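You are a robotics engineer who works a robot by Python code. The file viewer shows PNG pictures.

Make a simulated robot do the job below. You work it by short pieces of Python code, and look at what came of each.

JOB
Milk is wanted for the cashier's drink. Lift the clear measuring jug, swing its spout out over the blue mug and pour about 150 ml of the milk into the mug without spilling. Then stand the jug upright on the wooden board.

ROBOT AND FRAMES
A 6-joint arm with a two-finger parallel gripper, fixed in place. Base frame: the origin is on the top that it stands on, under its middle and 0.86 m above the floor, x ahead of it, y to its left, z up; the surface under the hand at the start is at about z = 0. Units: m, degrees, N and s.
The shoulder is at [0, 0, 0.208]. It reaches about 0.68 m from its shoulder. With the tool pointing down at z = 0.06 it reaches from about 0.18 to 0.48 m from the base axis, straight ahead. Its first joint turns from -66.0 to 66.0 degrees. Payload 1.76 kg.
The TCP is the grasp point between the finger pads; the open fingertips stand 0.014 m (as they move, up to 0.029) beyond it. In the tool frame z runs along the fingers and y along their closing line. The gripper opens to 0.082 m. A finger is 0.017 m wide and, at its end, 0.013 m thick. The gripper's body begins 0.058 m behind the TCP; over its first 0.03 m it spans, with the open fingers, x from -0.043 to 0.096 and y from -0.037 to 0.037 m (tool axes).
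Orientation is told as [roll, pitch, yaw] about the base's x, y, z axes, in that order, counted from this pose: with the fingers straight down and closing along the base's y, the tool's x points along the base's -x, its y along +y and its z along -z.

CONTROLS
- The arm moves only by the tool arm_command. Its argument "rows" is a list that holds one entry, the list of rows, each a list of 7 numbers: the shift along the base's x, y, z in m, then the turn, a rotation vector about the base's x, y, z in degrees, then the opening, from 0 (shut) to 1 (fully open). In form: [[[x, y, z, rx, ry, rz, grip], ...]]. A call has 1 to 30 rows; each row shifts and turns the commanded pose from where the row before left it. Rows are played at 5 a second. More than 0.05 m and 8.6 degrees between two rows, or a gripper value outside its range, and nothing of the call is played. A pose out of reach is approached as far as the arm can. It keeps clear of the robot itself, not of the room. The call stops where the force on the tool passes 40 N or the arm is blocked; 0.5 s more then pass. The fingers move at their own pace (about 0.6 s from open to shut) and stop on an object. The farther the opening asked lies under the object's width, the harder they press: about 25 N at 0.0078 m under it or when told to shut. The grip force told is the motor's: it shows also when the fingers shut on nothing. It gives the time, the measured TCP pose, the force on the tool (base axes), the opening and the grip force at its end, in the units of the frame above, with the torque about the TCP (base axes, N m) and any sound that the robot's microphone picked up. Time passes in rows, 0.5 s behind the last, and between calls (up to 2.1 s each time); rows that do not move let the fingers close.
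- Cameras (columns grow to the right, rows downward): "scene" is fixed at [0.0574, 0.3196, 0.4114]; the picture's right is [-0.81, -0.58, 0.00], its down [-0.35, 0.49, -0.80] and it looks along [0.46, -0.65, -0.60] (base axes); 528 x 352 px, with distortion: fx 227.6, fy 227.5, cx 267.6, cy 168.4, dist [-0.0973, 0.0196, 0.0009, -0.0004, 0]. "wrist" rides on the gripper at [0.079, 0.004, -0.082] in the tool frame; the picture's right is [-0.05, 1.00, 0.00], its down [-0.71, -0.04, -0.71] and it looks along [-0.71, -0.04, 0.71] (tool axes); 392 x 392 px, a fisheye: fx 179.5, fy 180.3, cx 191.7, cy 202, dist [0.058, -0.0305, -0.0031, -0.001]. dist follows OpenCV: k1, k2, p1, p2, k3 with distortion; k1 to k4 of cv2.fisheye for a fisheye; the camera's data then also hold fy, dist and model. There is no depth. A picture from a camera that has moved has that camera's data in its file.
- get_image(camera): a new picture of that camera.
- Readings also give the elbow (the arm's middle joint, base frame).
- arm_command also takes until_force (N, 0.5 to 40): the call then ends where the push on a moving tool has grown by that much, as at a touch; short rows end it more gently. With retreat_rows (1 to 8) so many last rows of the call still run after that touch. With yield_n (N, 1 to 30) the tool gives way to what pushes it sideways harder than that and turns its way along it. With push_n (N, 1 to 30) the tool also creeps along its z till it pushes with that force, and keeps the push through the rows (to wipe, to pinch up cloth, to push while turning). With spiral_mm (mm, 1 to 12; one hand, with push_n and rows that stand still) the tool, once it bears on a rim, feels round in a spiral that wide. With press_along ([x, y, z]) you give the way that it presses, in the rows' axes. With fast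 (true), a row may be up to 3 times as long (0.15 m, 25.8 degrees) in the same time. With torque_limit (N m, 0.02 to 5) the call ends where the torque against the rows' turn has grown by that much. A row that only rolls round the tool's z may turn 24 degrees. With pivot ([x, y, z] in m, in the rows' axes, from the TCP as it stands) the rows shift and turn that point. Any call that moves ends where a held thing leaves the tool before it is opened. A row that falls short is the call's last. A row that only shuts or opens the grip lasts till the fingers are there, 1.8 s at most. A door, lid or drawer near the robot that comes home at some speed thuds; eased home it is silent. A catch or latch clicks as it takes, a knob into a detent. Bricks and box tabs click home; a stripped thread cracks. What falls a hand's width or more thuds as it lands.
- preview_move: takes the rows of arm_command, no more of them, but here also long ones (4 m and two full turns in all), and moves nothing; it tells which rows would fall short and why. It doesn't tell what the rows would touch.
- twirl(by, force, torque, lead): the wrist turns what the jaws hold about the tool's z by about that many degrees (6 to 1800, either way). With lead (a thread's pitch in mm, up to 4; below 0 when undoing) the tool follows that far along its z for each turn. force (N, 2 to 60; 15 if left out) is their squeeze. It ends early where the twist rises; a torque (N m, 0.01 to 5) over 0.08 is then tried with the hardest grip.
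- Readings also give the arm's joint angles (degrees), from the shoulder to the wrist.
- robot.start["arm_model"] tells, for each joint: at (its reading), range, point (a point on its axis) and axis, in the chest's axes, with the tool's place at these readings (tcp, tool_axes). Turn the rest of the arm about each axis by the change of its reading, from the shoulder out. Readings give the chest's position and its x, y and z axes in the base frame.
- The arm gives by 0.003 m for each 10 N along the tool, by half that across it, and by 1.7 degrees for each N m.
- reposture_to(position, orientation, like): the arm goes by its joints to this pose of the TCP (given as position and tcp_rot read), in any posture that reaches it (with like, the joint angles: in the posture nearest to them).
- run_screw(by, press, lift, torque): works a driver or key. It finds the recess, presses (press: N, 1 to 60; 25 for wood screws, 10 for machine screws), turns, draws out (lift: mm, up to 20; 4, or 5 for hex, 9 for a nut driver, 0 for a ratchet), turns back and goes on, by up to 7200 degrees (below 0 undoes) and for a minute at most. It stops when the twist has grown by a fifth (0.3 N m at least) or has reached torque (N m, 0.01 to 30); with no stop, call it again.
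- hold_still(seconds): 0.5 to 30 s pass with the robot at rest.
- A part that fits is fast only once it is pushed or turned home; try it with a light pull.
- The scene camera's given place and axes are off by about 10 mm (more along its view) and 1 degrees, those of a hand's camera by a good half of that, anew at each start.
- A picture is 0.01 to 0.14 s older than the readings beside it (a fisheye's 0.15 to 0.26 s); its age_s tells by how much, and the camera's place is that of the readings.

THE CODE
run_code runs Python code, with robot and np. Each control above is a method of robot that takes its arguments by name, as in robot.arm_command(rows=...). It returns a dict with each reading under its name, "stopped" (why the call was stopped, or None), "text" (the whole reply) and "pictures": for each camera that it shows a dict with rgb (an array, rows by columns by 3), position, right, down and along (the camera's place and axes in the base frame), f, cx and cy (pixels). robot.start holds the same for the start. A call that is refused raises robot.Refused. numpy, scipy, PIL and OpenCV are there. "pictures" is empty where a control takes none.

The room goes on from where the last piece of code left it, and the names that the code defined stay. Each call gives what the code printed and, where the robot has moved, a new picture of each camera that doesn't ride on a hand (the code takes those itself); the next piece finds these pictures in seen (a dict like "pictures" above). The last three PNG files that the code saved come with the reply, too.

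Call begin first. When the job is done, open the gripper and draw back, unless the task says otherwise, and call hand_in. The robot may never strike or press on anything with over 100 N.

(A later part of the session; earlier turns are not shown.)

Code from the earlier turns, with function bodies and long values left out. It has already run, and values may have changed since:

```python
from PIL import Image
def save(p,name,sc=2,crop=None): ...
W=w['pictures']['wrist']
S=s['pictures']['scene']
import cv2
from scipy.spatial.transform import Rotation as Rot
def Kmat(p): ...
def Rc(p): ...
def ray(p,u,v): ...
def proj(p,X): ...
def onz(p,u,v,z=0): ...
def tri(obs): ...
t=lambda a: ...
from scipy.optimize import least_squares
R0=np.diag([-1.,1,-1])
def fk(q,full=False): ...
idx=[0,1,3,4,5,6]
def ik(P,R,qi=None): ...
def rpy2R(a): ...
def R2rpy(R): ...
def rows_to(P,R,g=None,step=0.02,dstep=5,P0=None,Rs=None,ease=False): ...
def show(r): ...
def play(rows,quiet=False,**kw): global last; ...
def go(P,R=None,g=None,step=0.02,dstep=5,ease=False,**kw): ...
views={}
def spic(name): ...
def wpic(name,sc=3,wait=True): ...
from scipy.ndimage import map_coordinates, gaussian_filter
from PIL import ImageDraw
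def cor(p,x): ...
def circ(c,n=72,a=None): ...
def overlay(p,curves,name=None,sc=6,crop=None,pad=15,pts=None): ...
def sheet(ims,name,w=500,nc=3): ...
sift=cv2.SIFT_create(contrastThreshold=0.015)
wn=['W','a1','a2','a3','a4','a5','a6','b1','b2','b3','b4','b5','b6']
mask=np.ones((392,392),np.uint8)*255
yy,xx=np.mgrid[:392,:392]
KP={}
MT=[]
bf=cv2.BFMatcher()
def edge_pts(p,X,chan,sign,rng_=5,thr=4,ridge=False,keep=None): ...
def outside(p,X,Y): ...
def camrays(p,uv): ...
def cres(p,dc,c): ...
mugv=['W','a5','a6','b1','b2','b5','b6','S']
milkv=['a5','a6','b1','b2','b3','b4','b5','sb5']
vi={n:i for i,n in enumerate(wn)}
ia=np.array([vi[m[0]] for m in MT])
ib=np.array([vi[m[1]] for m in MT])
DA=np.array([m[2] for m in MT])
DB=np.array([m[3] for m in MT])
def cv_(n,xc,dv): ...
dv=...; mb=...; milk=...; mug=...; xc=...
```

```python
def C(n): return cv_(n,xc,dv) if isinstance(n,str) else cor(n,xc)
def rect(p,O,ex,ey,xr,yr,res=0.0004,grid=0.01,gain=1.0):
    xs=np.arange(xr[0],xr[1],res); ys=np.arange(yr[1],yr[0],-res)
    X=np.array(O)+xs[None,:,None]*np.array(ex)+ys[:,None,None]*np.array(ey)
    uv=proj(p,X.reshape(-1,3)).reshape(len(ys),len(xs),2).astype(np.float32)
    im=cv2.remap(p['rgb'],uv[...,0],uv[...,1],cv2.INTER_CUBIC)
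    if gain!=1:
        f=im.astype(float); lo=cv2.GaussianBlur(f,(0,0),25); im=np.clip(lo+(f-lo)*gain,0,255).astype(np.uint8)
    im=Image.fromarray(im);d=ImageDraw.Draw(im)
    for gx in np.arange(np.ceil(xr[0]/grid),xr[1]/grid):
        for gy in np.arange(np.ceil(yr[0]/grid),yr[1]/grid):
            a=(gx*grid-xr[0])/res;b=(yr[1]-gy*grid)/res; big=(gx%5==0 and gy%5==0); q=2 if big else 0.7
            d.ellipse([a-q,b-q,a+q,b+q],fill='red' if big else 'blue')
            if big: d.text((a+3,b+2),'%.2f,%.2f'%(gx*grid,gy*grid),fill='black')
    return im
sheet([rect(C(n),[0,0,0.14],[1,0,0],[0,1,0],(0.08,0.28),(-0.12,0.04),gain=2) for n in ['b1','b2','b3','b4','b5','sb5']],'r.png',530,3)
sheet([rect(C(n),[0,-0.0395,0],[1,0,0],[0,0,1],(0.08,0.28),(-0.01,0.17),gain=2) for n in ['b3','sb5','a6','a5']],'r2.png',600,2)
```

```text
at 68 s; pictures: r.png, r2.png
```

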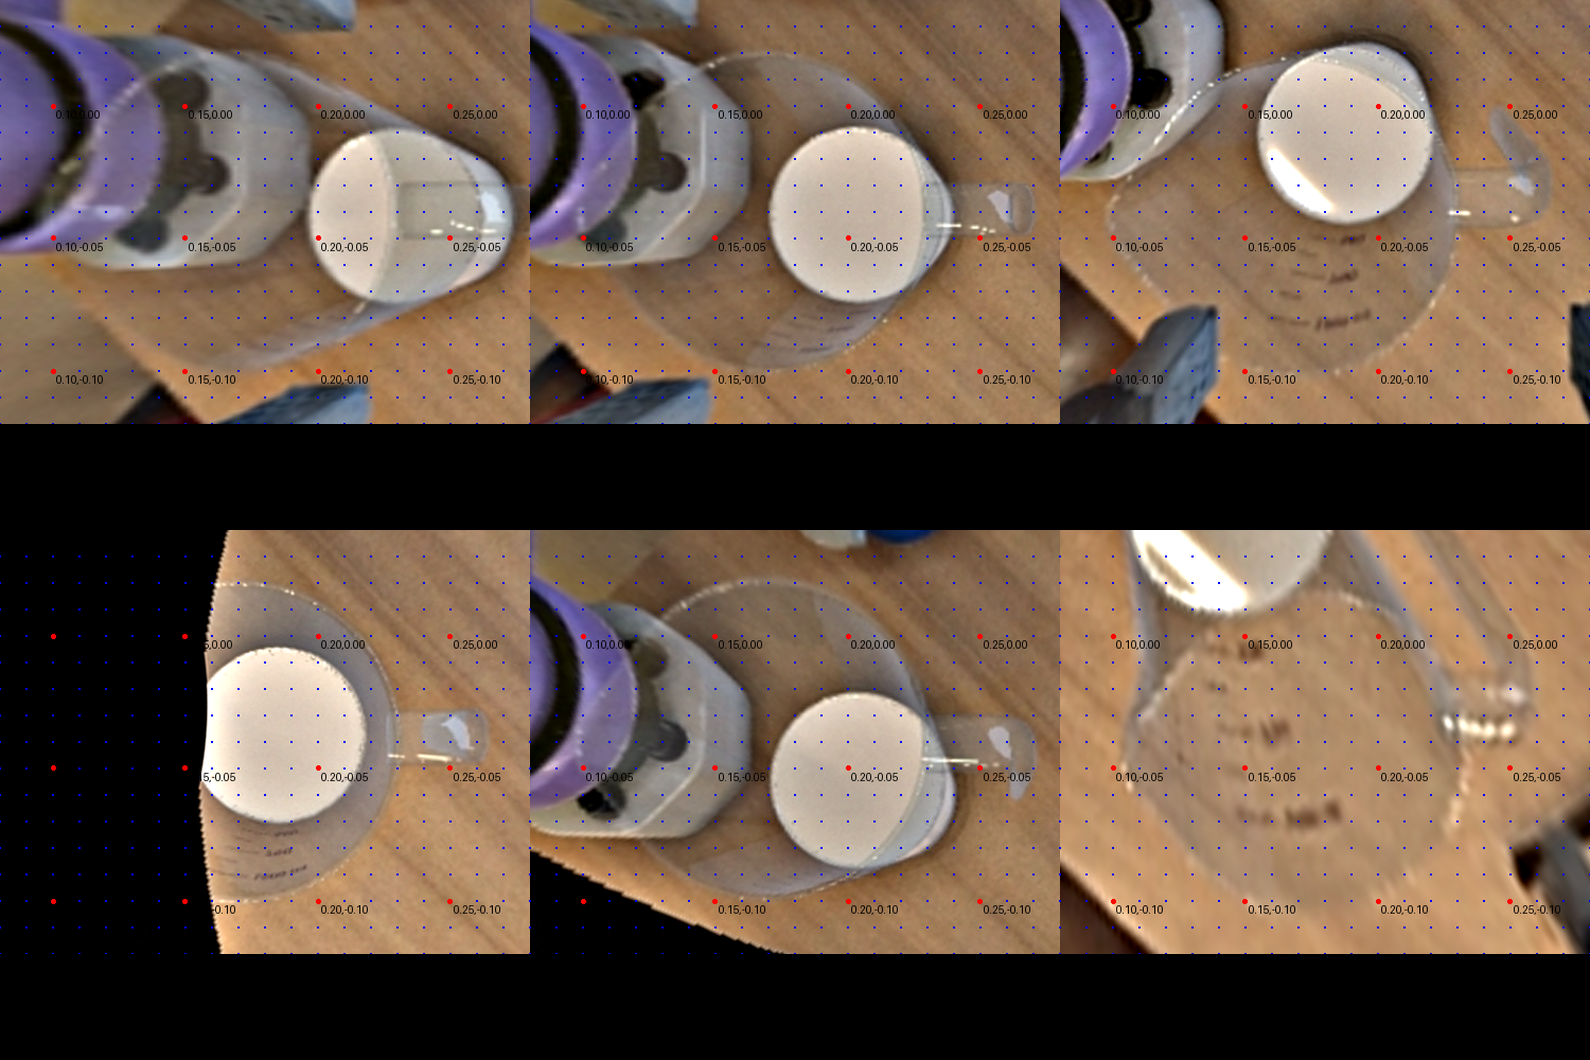

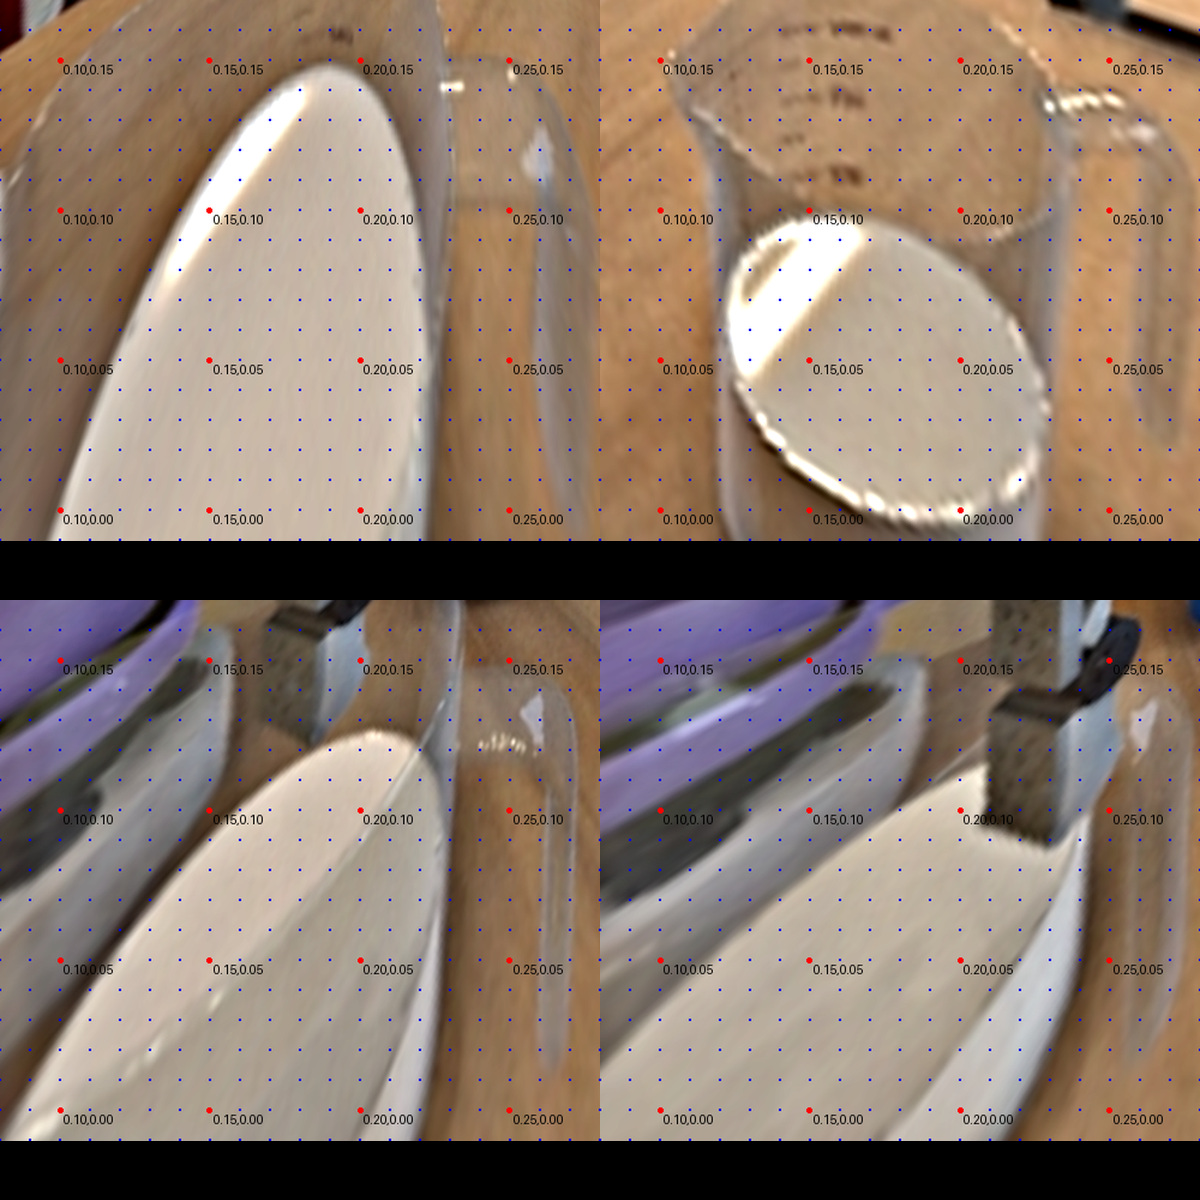

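```python
mo,_=tri([(C('W'),t(482),t(147)),(C('a1'),t(441),t(461))]); ht,_=tri([(C('a1'),t(616),t(442)),(C('a2'),t(631),t(688)),(C('a3'),t(493),t(603))])
print(mo,ht); e=ht-mo;e[2]=0;e/=np.linalg.norm(e); print(e)
sheet([rect(C(n),[mo[0],mo[1],0],e,[0,0,1],(-0.09,0.12),(-0.01,0.17),gain=2.5) for n in ['a1','a2','a3','S']],'r2.png',650,2)
for nm,obs in {'c1':[('W',293,407),('b4',209,468),('S',898,430),('a5',893,143)],'c2':[('W',506,608),('b4',465,688),('S',665,428),('a1',1036,403)]}.items():
    print(nm,tri([(C(n),t(a),t(b)) for n,a,b in obs]))
for nm,obs in {'mount1':[('b5',880,1027),('b6',895,1065)],'mount2':[('b5',1075,905),('b2',170,940),('b1',235,965)],'mount3':[('b5',975,650),('b6',1010,440),('b2',265,665)],'tablecorner':[('b5',640,712),('b6',550,602),('b1',68,440)],'wallcorner':[('b5',560,668),('b6',432,532),('b1',88,348)]}.items():
    print(nm,tri([(C(n),t(a),t(b)) for n,a,b in obs]))
Rz=lambda a:Rot.from_euler('z',a,degrees=True).as_matrix()
Ry=lambda a:Rot.from_euler('y',a,degrees=True).as_matrix()
LIP=np.array([-0.073,0,0.139])
def jugpose(lip,hd,th):
    R=Rz(hd)@Ry(-th); return np.array(lip)-R@LIP,R
def toolpose(J,G): return J[0]+J[1]@G[0],J[1]@G[1]
for beta in [0,15,30,45]:
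    G=(np.array([0.0945,0,0.10]),Ry(beta)@R0)
    q,e_=ik(*toolpose((np.array([0.1707,-0.0395,0]),Rz(0.7)),G)); print('beta',beta,'grasp',q.round(0),round(e_,4))
    for hd in [-75,-60,-45,-30,-15,0,15,30]:
        o=[];qq=q
        for th in [0,30,55,70]:
            lip=np.array([mug[0],mug[1],0.125 if th>50 else 0.20 if th>20 else 0.25])+Rz(hd)@[0.012,0,0]
            qq,e_=ik(*toolpose(jugpose(lip,hd,th),G),qq); o.append(str(qq[idx].round(0).astype(int))+('' if e_<1e-3 else '!%.3f'%e_))
        print('   ',hd,*o)
```

```text
[ 0.1879 -0.1097  0.0494] [ 0.2796 -0.1294  0.029 ]
[ 0.9779 -0.2093  0.    ]
c1 (array([ 0.3525, -0.2943,  0.0053]), [np.float64(0.0015678048960427657), np.float64(0.002554893744411026), np.float64(0.001644021420749208), np.float64(0.0013753793914950824)])
c2 (array([ 0.5842, -0.1463,  0.0053]), [np.float64(0.0015568039357609922), np.float64(0.003701253759807415), np.float64(0.004397389248851608), np.float64(0.0015190943114517259)])
mount1 (array([0.0198, 0.4132, 0.3113]), [np.float64(0.000647302148451134), np.float64(0.0006486467487738438)])
mount2 (array([0.0033, 0.1667, 0.2761]), [np.float64(0.0017935096353925131), np.float64(0.00033399530612371786), np.float64(0.0015623886257126577)])
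mount3 (array([-0.0033,  0.1716,  0.087 ]), [np.float64(0.003972083977267752), np.float64(0.0011416467690024991), np.float64(0.0029227777484132187)])
tablecorner (array([ 0.2185,  0.3593, -0.0063]), [np.float64(0.0018036064907987579), np.float64(0.0021681523758268805), np.float64(0.002534697978946212)])
wallcorner (array([ 0.2889,  0.2861, -0.0008]), [np.float64(0.002864195660631516), np.float64(0.0006385283395561865), np.float64(0.002303754893103485)])
beta 0 grasp [  8.   8.   0. 121.  -0.  51.  -9.] 0.0
    -75 [ -1 -11 115   0  77  76] [-39  -3 108  84  63  33]!0.009 [-56   6 120  84  51  57]!0.051 [-63   9 124  84  45  63]!0.107
    -60 [ -5   0 104   0  77  65] [-38   2 100  77  59  24] [-58   7 116  84  43  46]!0.025 [-64   7 121  84  36  52]!0.080
    -45 [-9 10 92  0 78 54] [-37   4  97  65  57  20] [-60   9 111  83  37  37] [-64   7 116  84  29  41]!0.050
    -30 [-15  19  80   0  81  45] [-37   7  93  53  55  16] [-60   5 114  71  30  35] [-64   8 113  81  23  34]!0.040
    -15 [-20  27  68   0  85  35] [-38  10  89  43  54  12] [-59   2 117  59  23  30] [-64  -2 124  66  13  32]!0.035
    0 [-26  35  56   0  89  26] [-39  12  87  32  53   9] [-56  -2 119  46  17  24] [-64  -9 130  54   5  28]!0.023
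    15 [-32  42  44   0  94  17] [-29  48  20 -84  98  97]!0.037 [-40  57   2 -84 114 107]!0.116 [-42  50   2 -84 115 107]!0.154
    30 [-38  47  35   0  98   8] [-33  49  17 -84  92  87]!0.034 [-38  55   2 -84 100  92]!0.118 [-44  49   2 -84 109  98]!0.158
beta 15 grasp [  6.  20.   0. 106.   5.  68. -11.] 0.0
    -75 [ 21  -2 108 -58  76 111] [ -2   3  89 -84 104 162]!0.029 [-20   6  90 -78 115 172]!0.066 [-29   5  90 -69 115 172]!0.105
    -60 [ 14  14  90 -73  79 118] [ -4  12  76 -84 103 149]!0.030 [-22  13  80 -84 115 170]!0.070 [-28   8  82 -84 115 172]!0.107
    -45 [  6  26  74 -84  81 122]!0.012 [ -8  21  64 -84 102 137]!0.026 [-24  20  67 -84 115 156]!0.076 [-30  12  72 -84 115 159]!0.111
    -30 [ -2  31  67 -78  82 109]!0.029 [-12  29  54 -84 100 126]!0.020 [-27  28  55 -84 115 143]!0.080 [-32  18  60 -84 115 145]!0.112
    -15 [-20  44  42  27 109   7] [-17  35  45 -84  98 115]!0.013 [-31  35  42 -84 115 131]!0.082 [-35  24  49 -84 115 133]!0.114
    0 [-25  54  24  15 115  11]!0.006 [-22  39  37 -84  96 105]!0.006 [-33  41  31 -84 111 117]!0.084 [-39  31  38 -84 115 122]!0.116
    15 [-32  57  19   9 115   8]!0.019 [-27  43  32 -83  93  94] [-34  45  24 -84 103 103]!0.084 [-42  37  27 -84 114 111]!0.121
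    30 [-38  59  16   4 115   4]!0.026 [-32  43  32 -75  91  77] [-35  46  22 -84  95  89]!0.083 [-38  36  25 -84  98  92]!0.124
beta 30 grasp [  3.  33.   0.  91.  22.  85. -25.] 0.0
    -75 [  9  15  91  84 115 -23]!0.026 [-15   1  92  84  90   6]!0.013 [-44  -2 106  84  68  38]!0.005 [-56   0 110  84  60  49]!0.056
    -60 [  2  25  80  84 115 -29]!0.001 [-16  11  81  84  90  -8]!0.007 [-43   1 101  76  65  30] [-57   1 106  84  55  36]!0.035
    -45 [ -4  34  64  62 115 -14]!0.002 [-19  18  72  74  90 -10] [-42   3  99  64  62  26] [-59   3 100  84  51  24]!0.011
    -30 [-11  42  51  45 115  -4]!0.014 [-15  18  71   1  90  44] [-41   4  97  52  60  21] [-60   2 100  76  49  18]
    -15 [-18  47  41  33 115   0]!0.029 [-20  28  58   0  94  35] [-41   6  95  42  58  17] [-59  -2 104  62  46  16]
    0 [-24  51  34  23 115   2]!0.044 [-26  37  44   0 100  26] [-27  36  41 -84 101 111]!0.048 [-37  28  45 -84 113 121]!0.079
    15 [-31  54  29  15 115   2]!0.055 [-32  47  26   0 107  17] [-30  39  36 -84  97  99]!0.046 [-36  30  40 -84 104 105]!0.083
    30 [-38  56  27   7 115   1]!0.062 [-38  55  12   0 113   8]!0.004 [-33  40  34 -84  92  87]!0.044 [-35  30  39 -84  93  89]!0.084
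beta 45 grasp [  9.  47.   0.  76. -29. 104.  22.] 0.0
    -75 [ 36  13 110 -84  62 117]!0.036 [ 22   0  98 -84  78 136]!0.009 [ -7   2  91 -84  99 166]!0.028 [-26   2  88 -72 113 172]!0.019
    -60 [ 24  22  97 -84  63 116]!0.055 [ 14  11  86 -84  79 130]!0.019 [ -8  11  81 -84  99 153]!0.028 [-27   8  83 -84 114 172]!0.018
    -45 [ -3  35  68  62 115 -17]!0.049 [-10  23  67  54 105   1] [-29   3  94  44  76  31] [-50   4  90  84  65  12]!0.003
    -30 [-10  41  57  49 115 -11]!0.058 [-14  32  52  33 109  12] [-31   9  88  38  76  23] [-50   4  90  72  64   9]
    -15 [-17  46  49  38 115  -6]!0.071 [-19  43  35  19 115  15]!0.005 [-33  13  81  33  76  15] [-49   3  92  57  63   8]
    0 [-24  50  42  28 115  -4]!0.083 [-25  48  28  14 115  12]!0.020 [-23  33  49 -84  94 107]!0.010 [-31  25  52 -84 102 114]!0.043
    15 [-31  52  38  18 115  -2]!0.094 [-32  51  23   9 115   9]!0.031 [-39  20  72  19  78   4] [-47   1  93  28  61   5]
    30 [-38  54  35   9 115  -1]!0.100 [-38  52  20   4 115   4]!0.038 [-42  22  70  10  79   2] [-46   1  94  14  61   2]
at 68 s; pictures: r2.png
```

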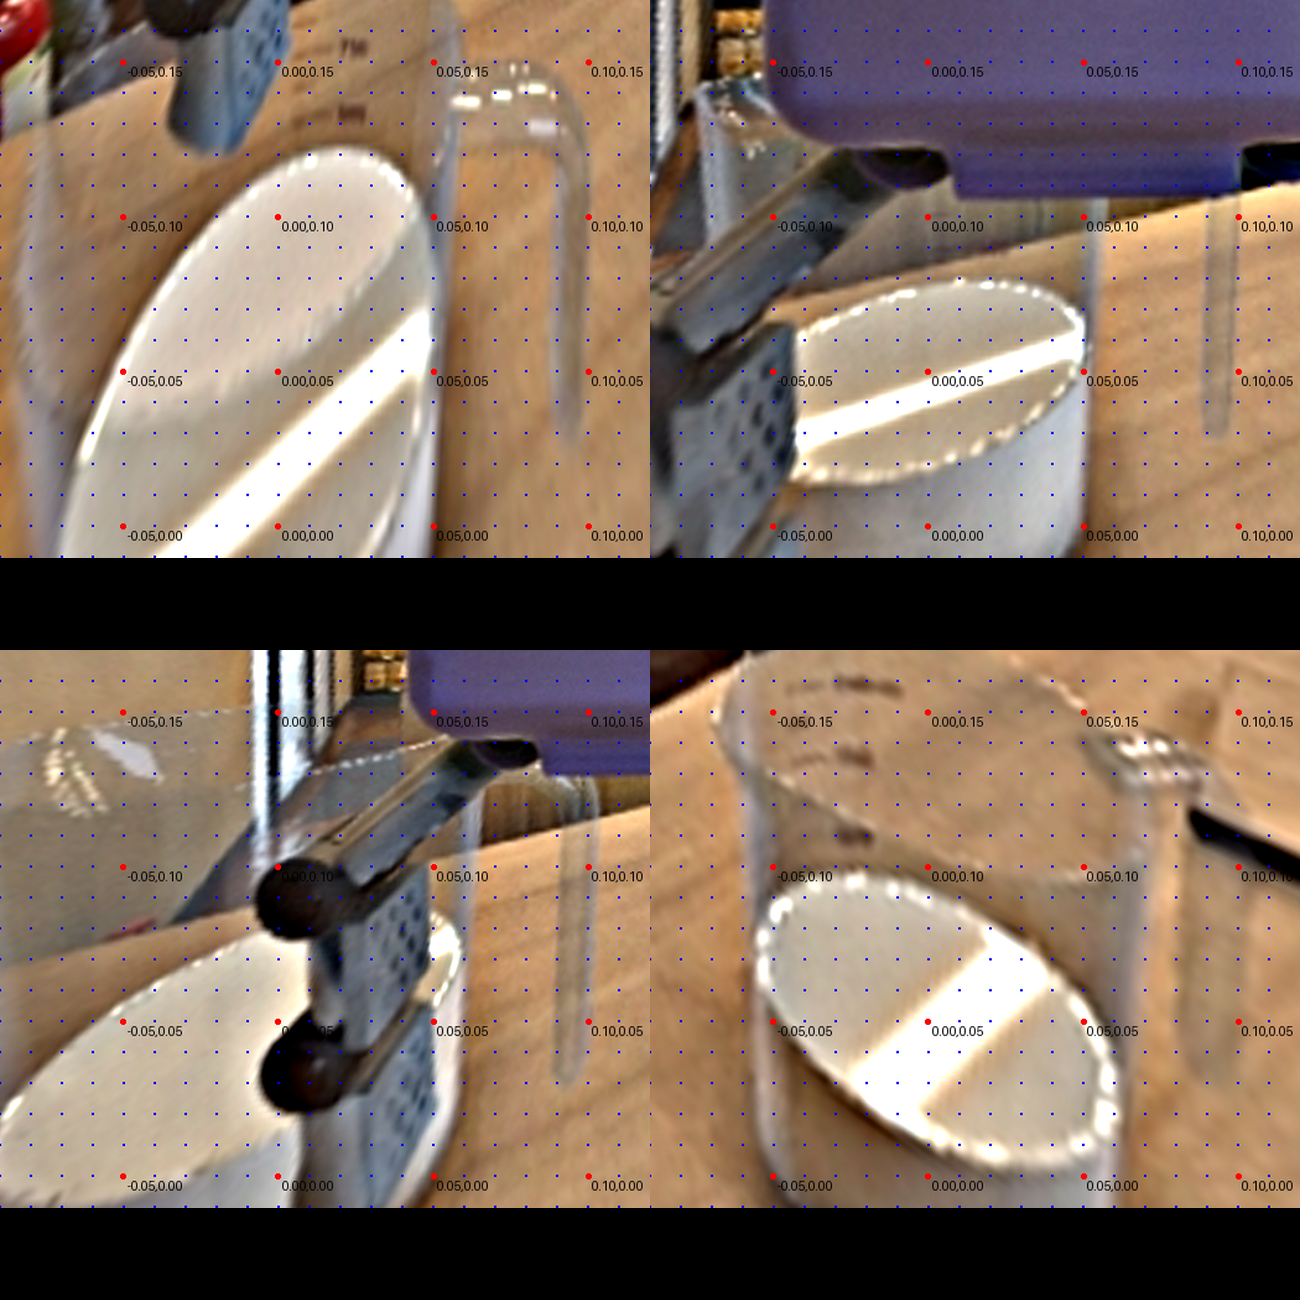

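```python
h=0.001
gx,gy,gz=np.meshgrid(np.arange(-0.075,0.06,h)+h/2,np.arange(-0.06,0.06,h)+h/2,np.arange(0.003,0.139,h)+h/2,indexing='ij')
ang=np.abs(np.arctan2(gy,-gx)); rin=0.0496+(gz-0.003)*0.052+0.0150*np.clip((gz-0.105)/0.034,0,1)**1.5*np.clip(1-ang/0.6,0,1)**1.3
ins=np.hypot(gx,gy)<rin; VX,VZ=gx[ins],gz[ins]
def vhold(th,lip=(-0.0715,0.139)):
    a=np.radians(th); return ((VX-lip[0])*np.sin(a)+(VZ-lip[1])*np.cos(a)<0).sum()*1e-3
print('V0',(VZ<0.0529).sum()*1e-3,[(z,(VZ<z).sum()*1e-3) for z in [0.06,0.09,0.115]])
print([(th,round(vhold(th))) for th in range(44,76,2)])
def ikm(P,R,qi=None):
    seeds=[qi] if qi is not None else []
    az=-np.degrees(np.arctan2(P[1],P[0]))
    seeds+=[np.array([np.clip(az,-60,60),10,0,95,0,70,j]) for j in (0,120,-120)]
    best=None
    for s_ in seeds:
        q,e=ik(P,R,s_)
        if best is None or e<best[1]-1e-4: best=(q,e)
        if e<1e-5: break
    return best
for beta in [10,15,20,25]:
    G=(np.array([0.0945,0,0.10]),Ry(beta)@R0)
    q,e_=ikm(*toolpose((np.array([0.1707,-0.0395,0]),Rz(0.7)),G)); print('beta',beta,'grasp',q.round(0),round(e_,4))
    for hd in [-45,-30,-15,0,15]:
        o=[]
        for th in [10,30,50,60,68]:
            lip=np.array([mug[0],mug[1],0.125 if th>45 else 0.16 if th>20 else 0.18])+Rz(hd)@[0.012 if th>45 else 0.03,0,0]
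            qq,e_=ikm(*toolpose(jugpose(lip,hd,th),G)); o.append(str(qq[idx].round(0).astype(int))+('' if e_<1e-3 else '!%.3f'%e_))
        print('   ',hd,*o)
go([0.27,0.05,0.21],[0,0,0],quiet=True)
play([[0,0,0,0,0,0,0.021/0.082]]*5)
p=wpic('pads');spic('spads')
```

```text
V0 407.14 [(0.06, np.float64(467.40000000000003)), (0.09, np.float64(735.732)), (0.115, np.float64(971.6080000000001))]
[(44, 568), (46, 525), (48, 480), (50, 432), (52, 385), (54, 339), (56, 295), (58, 254), (60, 216), (62, 180), (64, 147), (66, 116), (68, 89), (70, 65), (72, 44), (74, 26)]
beta 10 grasp [  7.  16.   0. 111.   3.  63. -10.] 0.0
    -45 [-6 15 95  0 71 51] [-24   6 100  40  60  32] [-50   4 108  69  47  33] [-60   7 107  84  42  32]!0.001 [-64   5 111  84  37  36]!0.027
    -30 [-12  24  81   0  74  42] [-27  12  92  35  60  24] [-49   3 108  58  42  29] [-60   3 110  72  36  29] [-64   4 110  78  33  28]!0.017
    -15 [-18  33  68   0  79  33] [-29  18  85  29  60  17] [-48   3 108  46  38  23] [-59   0 113  59  31  25] [-64  -3 116  65  26  27]!0.013
    0 [-25  41  54   0  85  25] [-33  22  78  22  61  12] [-47   3 107  35  35  18] [-56  -4 115  45  26  20] [-64  -8 121  53  20  23]!0.004
    15 [-31  49  40   0  90  16] [-37  25  73  16  62   7] [-46   3 107  23  32  12] [-53  -6 117  31  22  14] [-61 -12 125  39  15  17]
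beta 15 grasp [  6.  20.   0. 106.   5.  68. -11.] 0.0
    -45 [ -2  18  91 -14  74  60] [-21   7  97  34  65  33] [-46   3 106  66  51  32] [-58   6 104  82  46  29] [-64   4 109  84  41  34]!0.020
    -30 [ -8  28  76 -17  80  55] [-24  14  88  30  66  25] [-46   4 105  54  47  27] [-57   2 107  69  41  26] [-64   3 108  78  37  26]!0.008
    -15 [-23  47  46  61  94 -23] [-27  21  79  26  67  17] [-45   4 104  43  44  22] [-56   0 109  56  36  22] [-64  -2 113  65  31  24]!0.004
    0 [-27  50  40  25  95   2] [-32  26  71  22  68  10] [-45   4 103  32  41  16] [-54  -3 111  43  33  18] [-63  -7 117  52  26  20]
    15 [-31  65  12   4 108  12] [-36  30  65  16  70   5] [-44   5 102  21  40  11] [-51  -5 113  29  30  12] [-58 -11 121  36  22  14]
beta 20 grasp [  5.  24.   0. 102.   7.  74. -13.] 0.0
    -45 [  3  22  86 -33  78  74] [-17   8  95  27  70  36] [-43   3 104  62  55  31] [-55   5 102  80  50  26] [-62   4 106  84  44  30]!0.015
    -30 [-16  44  52  79  97 -33] [-21  16  84  25  71  26] [-42   4 102  51  52  25] [-54   2 104  66  46  24] [-64   3 106  78  41  24]
    -15 [-21  48  44  43  99  -7] [-25  24  74  23  74  17] [-42   5 100  41  50  20] [-53   0 106  53  42  20] [-63  -2 110  64  36  22]
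    0 [-25  59  24  15 107  10] [-30  30  64  22  76   9] [-42   7  98  30  48  15] [-51  -1 107  40  39  16] [-60  -6 113  49  32  17]
    15 [-31  66  11   7 111   9]!0.012 [-35  35  56  18  79   2] [-43   8  97  20  47  10] [-49  -3 108  27  37  11] [-56 -10 116  34  29  12]
beta 25 grasp [  4.  28.   0.  97.  12.  80. -16.] 0.0
    -45 [  8  32  74 -71  81 107] [-12  10  92  16  75  41] [-39   2 102  57  60  30] [-52   4 100  77  54  24] [-60   4 102  84  49  26]!0.010
    -30 [-14  44  52  64 102 -21] [-17  19  80  17  77  31] [-39   5  99  47  58  24] [-51   2 101  64  51  21] [-61   2 103  76  45  21]
    -15 [-18  52  37  32 106   2] [-23  27  68  19  80  19] [-39   7  96  38  56  19] [-50   1 102  51  48  18] [-59  -2 106  61  42  19]
    0 [-24  65  13  14 115  11]!0.008 [-30  36  53  30  85   0] [-40   9  93  28  55  14] [-48   0 102  38  46  14] [-57  -5 109  47  38  15]
    15 [-31  66  11   9 113   7]!0.023 [-35  41  46  22  87  -2]!0.003 [-41  11  91  19  54   9] [-47   0 103  25  44   9] [-54  -8 111  32  36  10]
t 73.5 P [0.2687, 0.0473, 0.2119] rot [0.2, 0.0, 0.5] F [-0.01, 0.09, 0.25] M [-0.01, -0.02, -0.05] w 0.0214 0.1 q [-9.8, 0.0, 0.0, 103.0, -0.7, 77.0, 10.0] stop None
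  >> joints allow a turn about the tool's z of: [160.0, -180.0]
at 74 s; pictures: scene, pads.png
```

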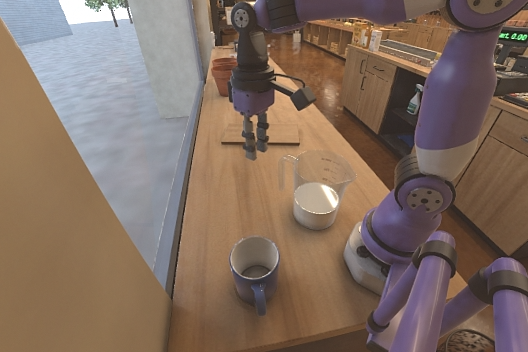

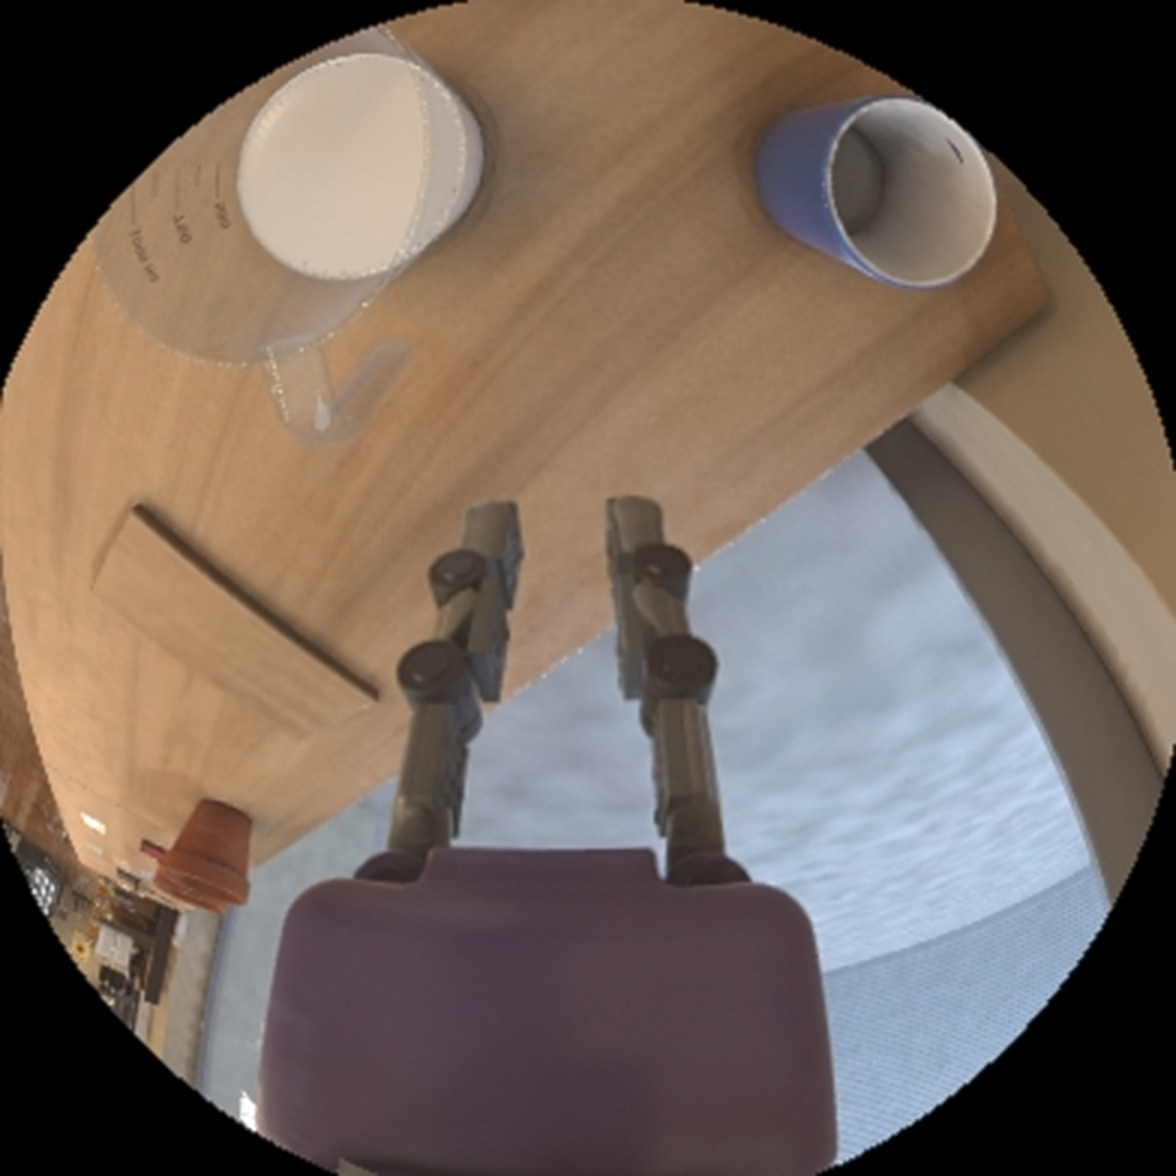

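```python
pp=cor(p,xc); Rt=rpy2R(p['rot'])
for uv in [(516,503),(510,608),(500,698),(607,498),(622,697)]:
    o=Rt.T@(pp['position']-p['tcp']); d=Rt.T@ray(pp,t(uv[0]),t(uv[1])); print(uv,o+d*(0.0085-o[0])/d[0])
bt=0.010
sheet([rect(C(n),[0,0,bt],[1,0,0],[0,1,0],(0.3,0.72),(-0.47,-0.1),res=0.0008,gain=2.5) for n in ['W','a3','a2','S']],'r.png',600,2)
G=(np.array([0.0945,0,0.10]),Ry(10)@R0)
for c in [(0.51,-0.28),(0.48,-0.30),(0.46,-0.31)]:
    for hd in [-210,-195,-180,-165,-150,-135,-120,120,105,90,75]:
        o=[]
        for z in [0.01,0.05]:
            qq,e_=ikm(*toolpose((np.array([*c,z]),Rz(hd)),G)); o.append(str(qq[idx].round(0).astype(int))+('' if e_<1e-3 else '!%.3f'%e_))
        print(c,hd,*o)
```

```text
(516, 503) [ 0.0085 -0.0088  0.0263]
(510, 608) [ 0.0085 -0.0067 -0.0086]
(500, 698) [ 0.0085 -0.0065 -0.0292]
(607, 498) [0.0085 0.0127 0.0271]
(622, 697) [ 0.0085  0.0131 -0.0294]
(0.51, -0.28) -210 [  34   76    4  -53   89 -131] [  32   66   14  -38   89 -144]
(0.51, -0.28) -195 [ 34  58  40 -11  73 172] [ 30  73   2  24  96 141]
(0.51, -0.28) -180 [ 39  66  25 -29  78 170]!0.007 [ 39  60  27 -29  80 170]!0.015
(0.51, -0.28) -165 [ 41  67  24 -29  77 154]!0.024 [ 41  62  26 -29  79 154]!0.032
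(0.51, -0.28) -150 [ 42  69  21 -27  76 136]!0.044 [ 42  64  23 -26  78 135]!0.052
(0.51, -0.28) -135 [ 42  71  19 -23  75 117]!0.066 [ 41  66  19 -21  78 116]!0.073
(0.51, -0.28) -120 [ 41  73  16 -19  74  99]!0.089 [ 41  68  16 -17  77  98]!0.095
(0.51, -0.28) 120 [  18   66   25   29   78 -168]!0.009 [  18   60   27   29   80 -168]!0.018
(0.51, -0.28) 105 [  16   67   23   29   77 -151]!0.027 [  17   62   25   28   79 -151]!0.035
(0.51, -0.28) 90 [  15   69   21   26   76 -133]!0.048 [  16   64   22   25   78 -132]!0.055
(0.51, -0.28) 75 [  16   71   18   22   75 -114]!0.070 [  16   67   19   21   78 -113]!0.077
(0.48, -0.3) -210 [ 26  76   5  73  89 111] [ 27  66  14  62  89 121]
(0.48, -0.3) -195 [ 38  52  51 -10  68 167] [ 32  68  10  52  94 112]
(0.48, -0.3) -180 [ 44  64  29 -34  78 170]!0.002 [ 44  58  31 -34  79 171]!0.011
(0.48, -0.3) -165 [ 46  66  26 -33  77 153]!0.019 [ 45  60  29 -33  79 153]!0.028
(0.48, -0.3) -150 [ 46  68  23 -30  76 134]!0.040 [ 46  62  25 -29  78 134]!0.048
(0.48, -0.3) -135 [ 46  70  20 -25  76 115]!0.062 [ 45  65  21 -23  79 114]!0.069
(0.48, -0.3) -120 [ 45  72  17 -19  76  96]!0.083 [ 44  68  17 -17  79  95]!0.090
(0.48, -0.3) 120 [  22   59   39   23   74 -164] [  28   73    2  -35   98 -114]!0.003
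(0.48, -0.3) 105 [  19   65   27   34   77 -157]!0.014 [  19   59   30   34   79 -158]!0.023
(0.48, -0.3) 90 [  18   67   24   31   76 -139]!0.034 [  18   62   26   30   78 -139]!0.042
(0.48, -0.3) 75 [  18   69   21   26   76 -120]!0.056 [  19   64   22   24   79 -119]!0.063
(0.46, -0.31) -210 [28 75  5 84 90 98]!0.001 [ 28  66  14  75  90 106]
(0.46, -0.31) -195 [ 41  48  57 -10  65 164] [33 67 12 65 93 97]
(0.46, -0.31) -180 [ 46  58  40 -26  74 160] [ 39  72   2  38 100 104]!0.002
(0.46, -0.31) -165 [ 49  64  28 -36  77 152]!0.016 [ 48  58  31 -36  78 153]!0.025
(0.46, -0.31) -150 [ 49  67  25 -32  76 133]!0.036 [ 49  61  27 -31  78 134]!0.044
(0.46, -0.31) -135 [ 48  69  21 -26  77 114]!0.058 [ 47  64  22 -24  79 113]!0.065
(0.46, -0.31) -120 [ 47  71  18 -20  77  94]!0.079 [ 46  67  18 -17  80  92]!0.086
(0.46, -0.31) 120 [  25   51   51   16   68 -160] [ 32  69   9 -55  96 -98]
(0.46, -0.31) 105 [  20   63   30   37   77 -162]!0.006 [  20   57   33   37   79 -163]!0.015
(0.46, -0.31) 90 [  19   65   27   34   76 -144]!0.025 [  19   60   29   34   78 -144]!0.034
(0.46, -0.31) 75 [  19   68   23   29   76 -124]!0.046 [  20   63   25   28   79 -124]!0.054
at 74 s; pictures: r.png
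```

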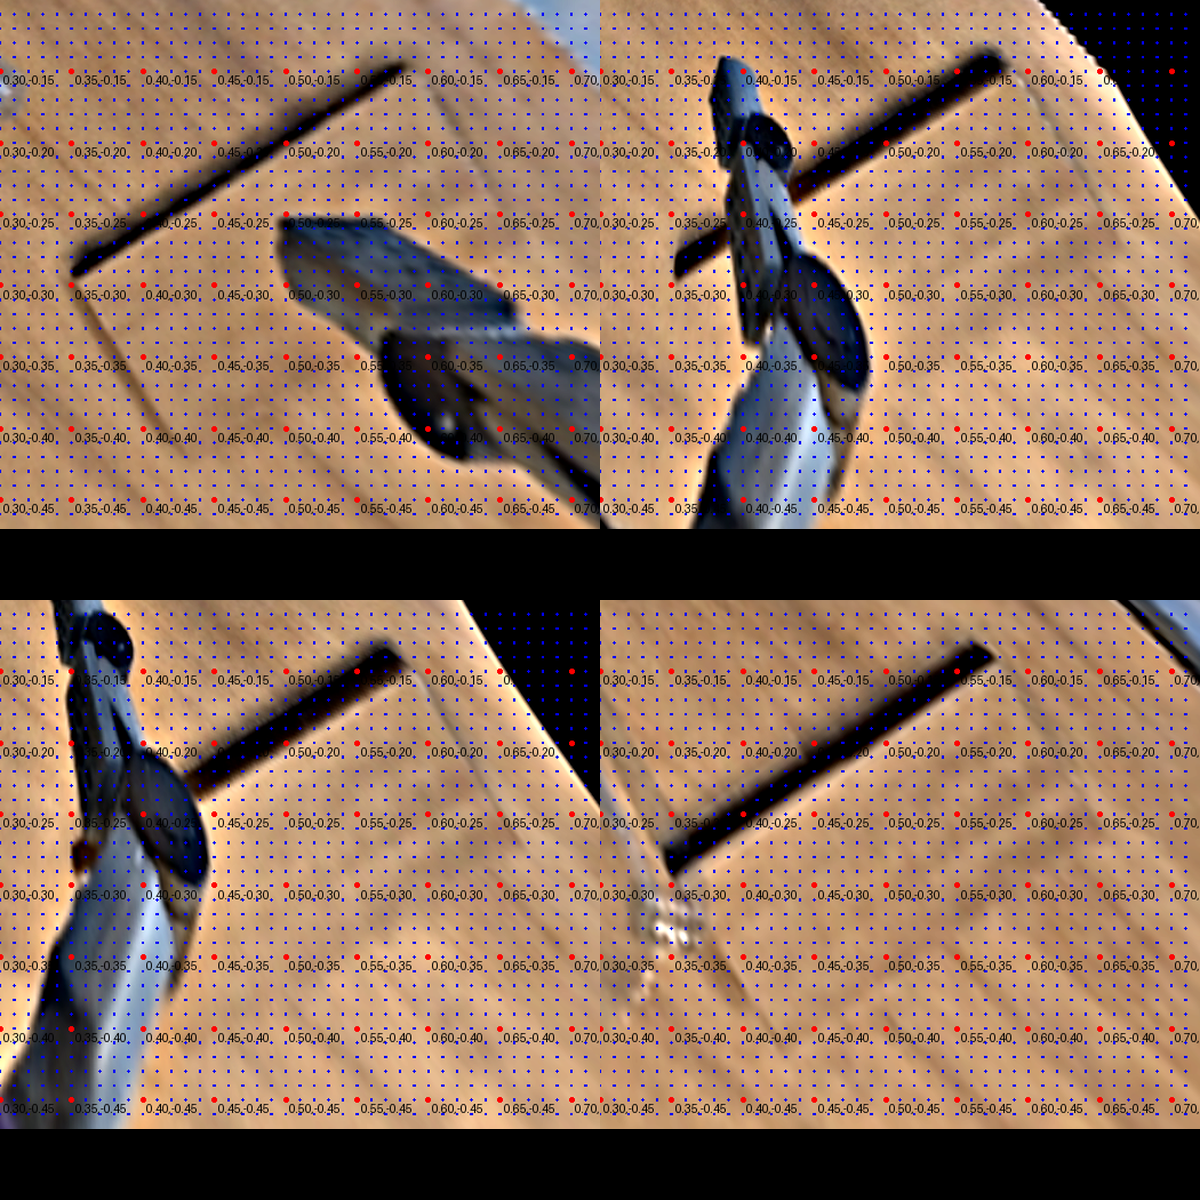

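```python
BETA=10
G=(np.array([0.0940,0,0.094]),Ry(BETA)@R0)
J0=(np.array([0.1707,-0.0395,0]),Rz(0.7))
Pg,Rg=toolpose(J0,G); print(Pg,R2rpy(Rg))
def hcurve():
    pts=[]
    for y in (-0.0105,0.0105):
        pts+=[[0.094,y,z] for z in np.arange(0.03,0.115,0.003)]
        pts+=[[0.076+0.018*np.cos(a),y,0.115+0.018*np.sin(a)] for a in np.linspace(0,np.pi/2,10)]
        pts+=[[x,y,0.133] for x in np.arange(0.058,0.076,0.003)]
    return np.array(pts)
def jugcurves(J,lev=0.0529):
    cs=[circ([0,0,lev,0.0496+(lev-0.003)*0.047]),circ([0,0,0.139,0.059]),circ([0,0,0.003,0.0499]),hcurve(),LIP[None]]
    return [c@J[1].T+J[0] for c in cs]
go(Pg-Rg[:,2]*0.10,Rg,g=0.7)
p=wpic('pre');ps=spic('spre')
overlay(cor(p,xc),jugcurves(J0),'pre.png',4,(60,0,330,260));overlay(cor(ps,xc),jugcurves(J0),'spre.png',6,(240,80,380,240));
```

```text
[ 0.2647 -0.0384  0.094 ] [-0.  10.   0.7]
t 75.6 P [0.2814, -0.0396, 0.1928] rot [0.3, 10.0, 0.8] F [-0.4, 1.0, 0.6] M [-0.02, -0.04, 0.0] w 0.0571 0.1 q [5.9, 11.7, 0.0, 94.1, 8.9, 83.9, -15.4] stop None
  >> joints allow a turn about the tool's z of: [190.0, -160.0]
at 76 s; pictures: scene, pre.png, spre.png
```

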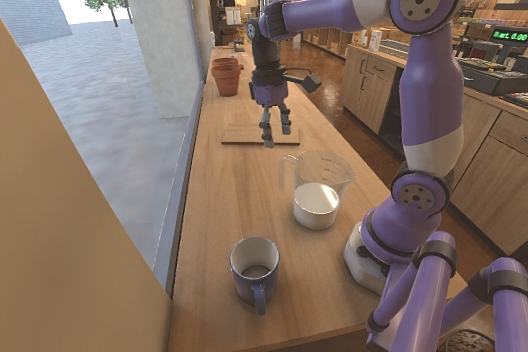

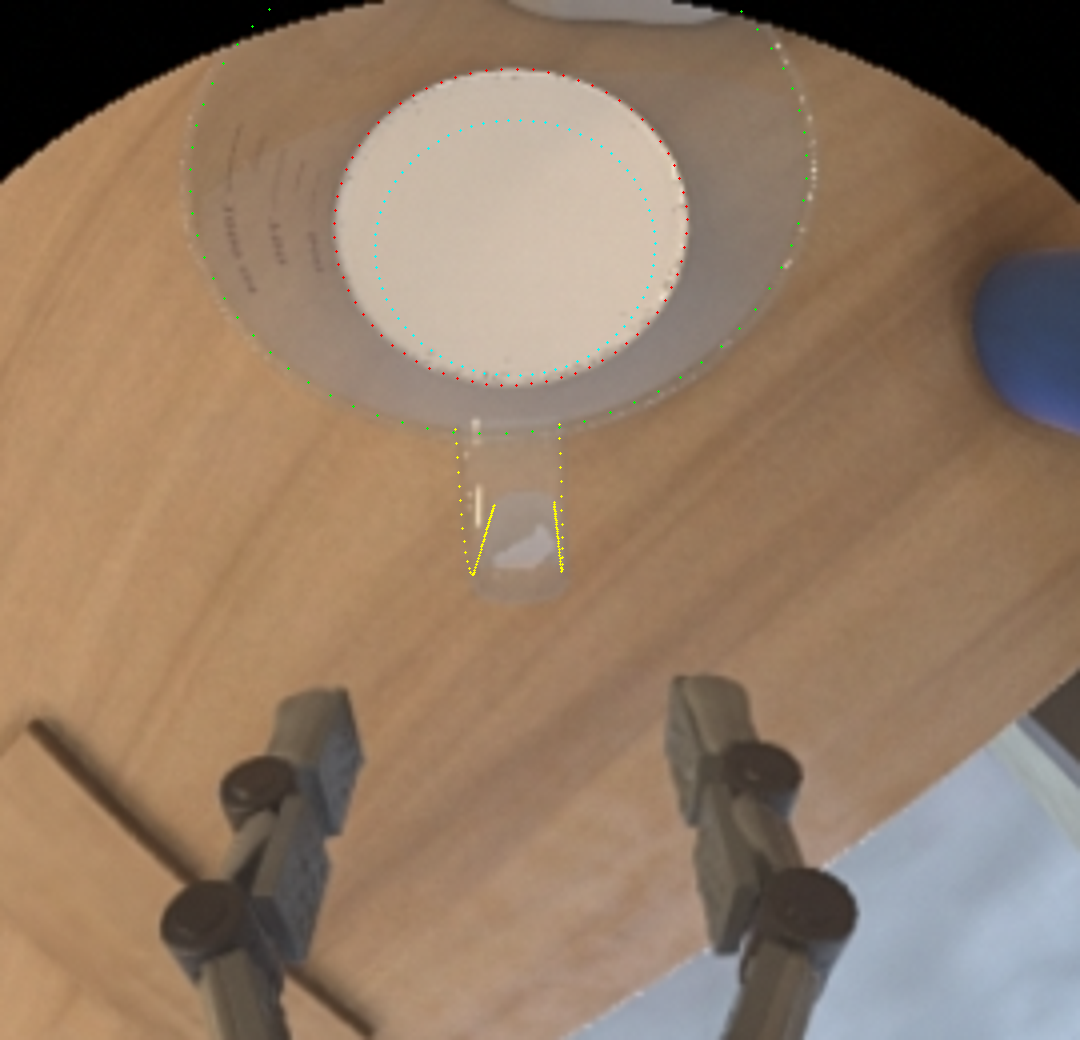

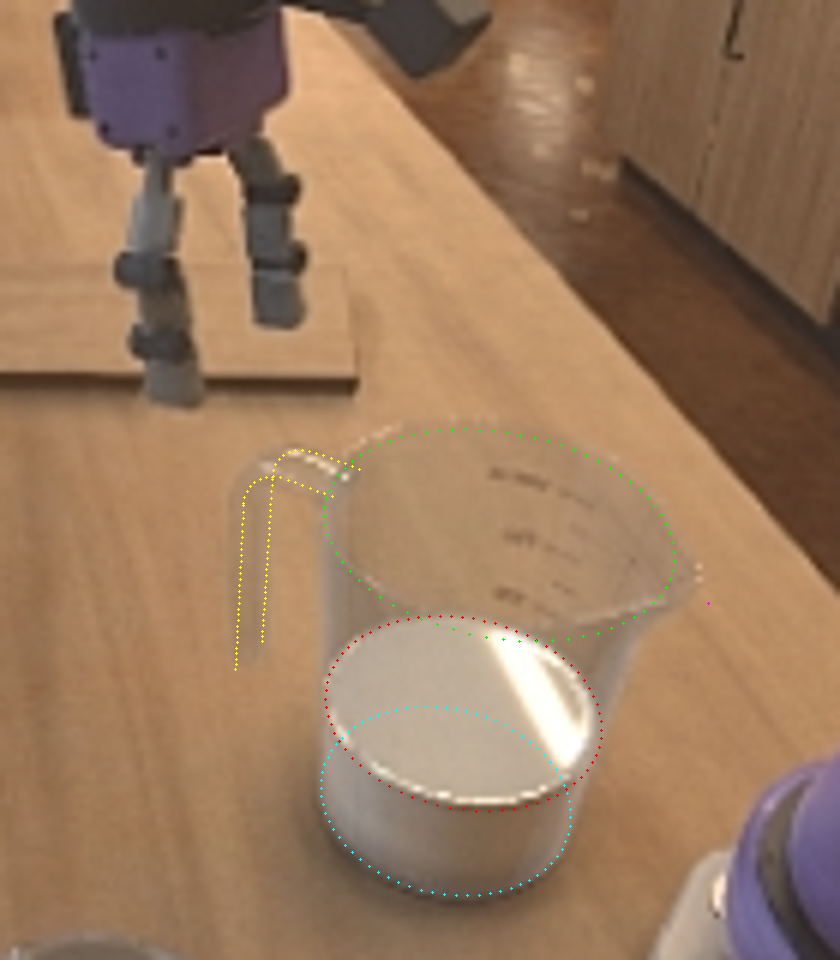

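```python
LIP=np.array([-0.0715,0,0.141])
r=robot.hold_still(seconds=20); base0=r['mean force']; print(base0)
go(Pg,Rg,step=0.005,until_force=4)
p=wpic('g0');ps=spic('sg0')
overlay(cor(p,xc),jugcurves(J0),'pre.png',3,(0,0,392,392));overlay(cor(ps,xc),jugcurves(J0),'spre.png',6,(240,80,380,240));
```

```text
[0.05, 0.04, -0.05]
t 100.6 P [0.2625, -0.0391, 0.0947] rot [0.0, 10.0, 0.7] F [0.3, -1.0, 0.1] M [0.01, 0.01, 0.04] w 0.0571 0.0 q [7.0, 16.0, 0.0, 112.3, 2.7, 61.4, -10.1] stop None
  >> joints allow a turn about the tool's z of: [180.0, -160.0]
at 101 s; pictures: scene, g0.png, pre.png, spre.png
```

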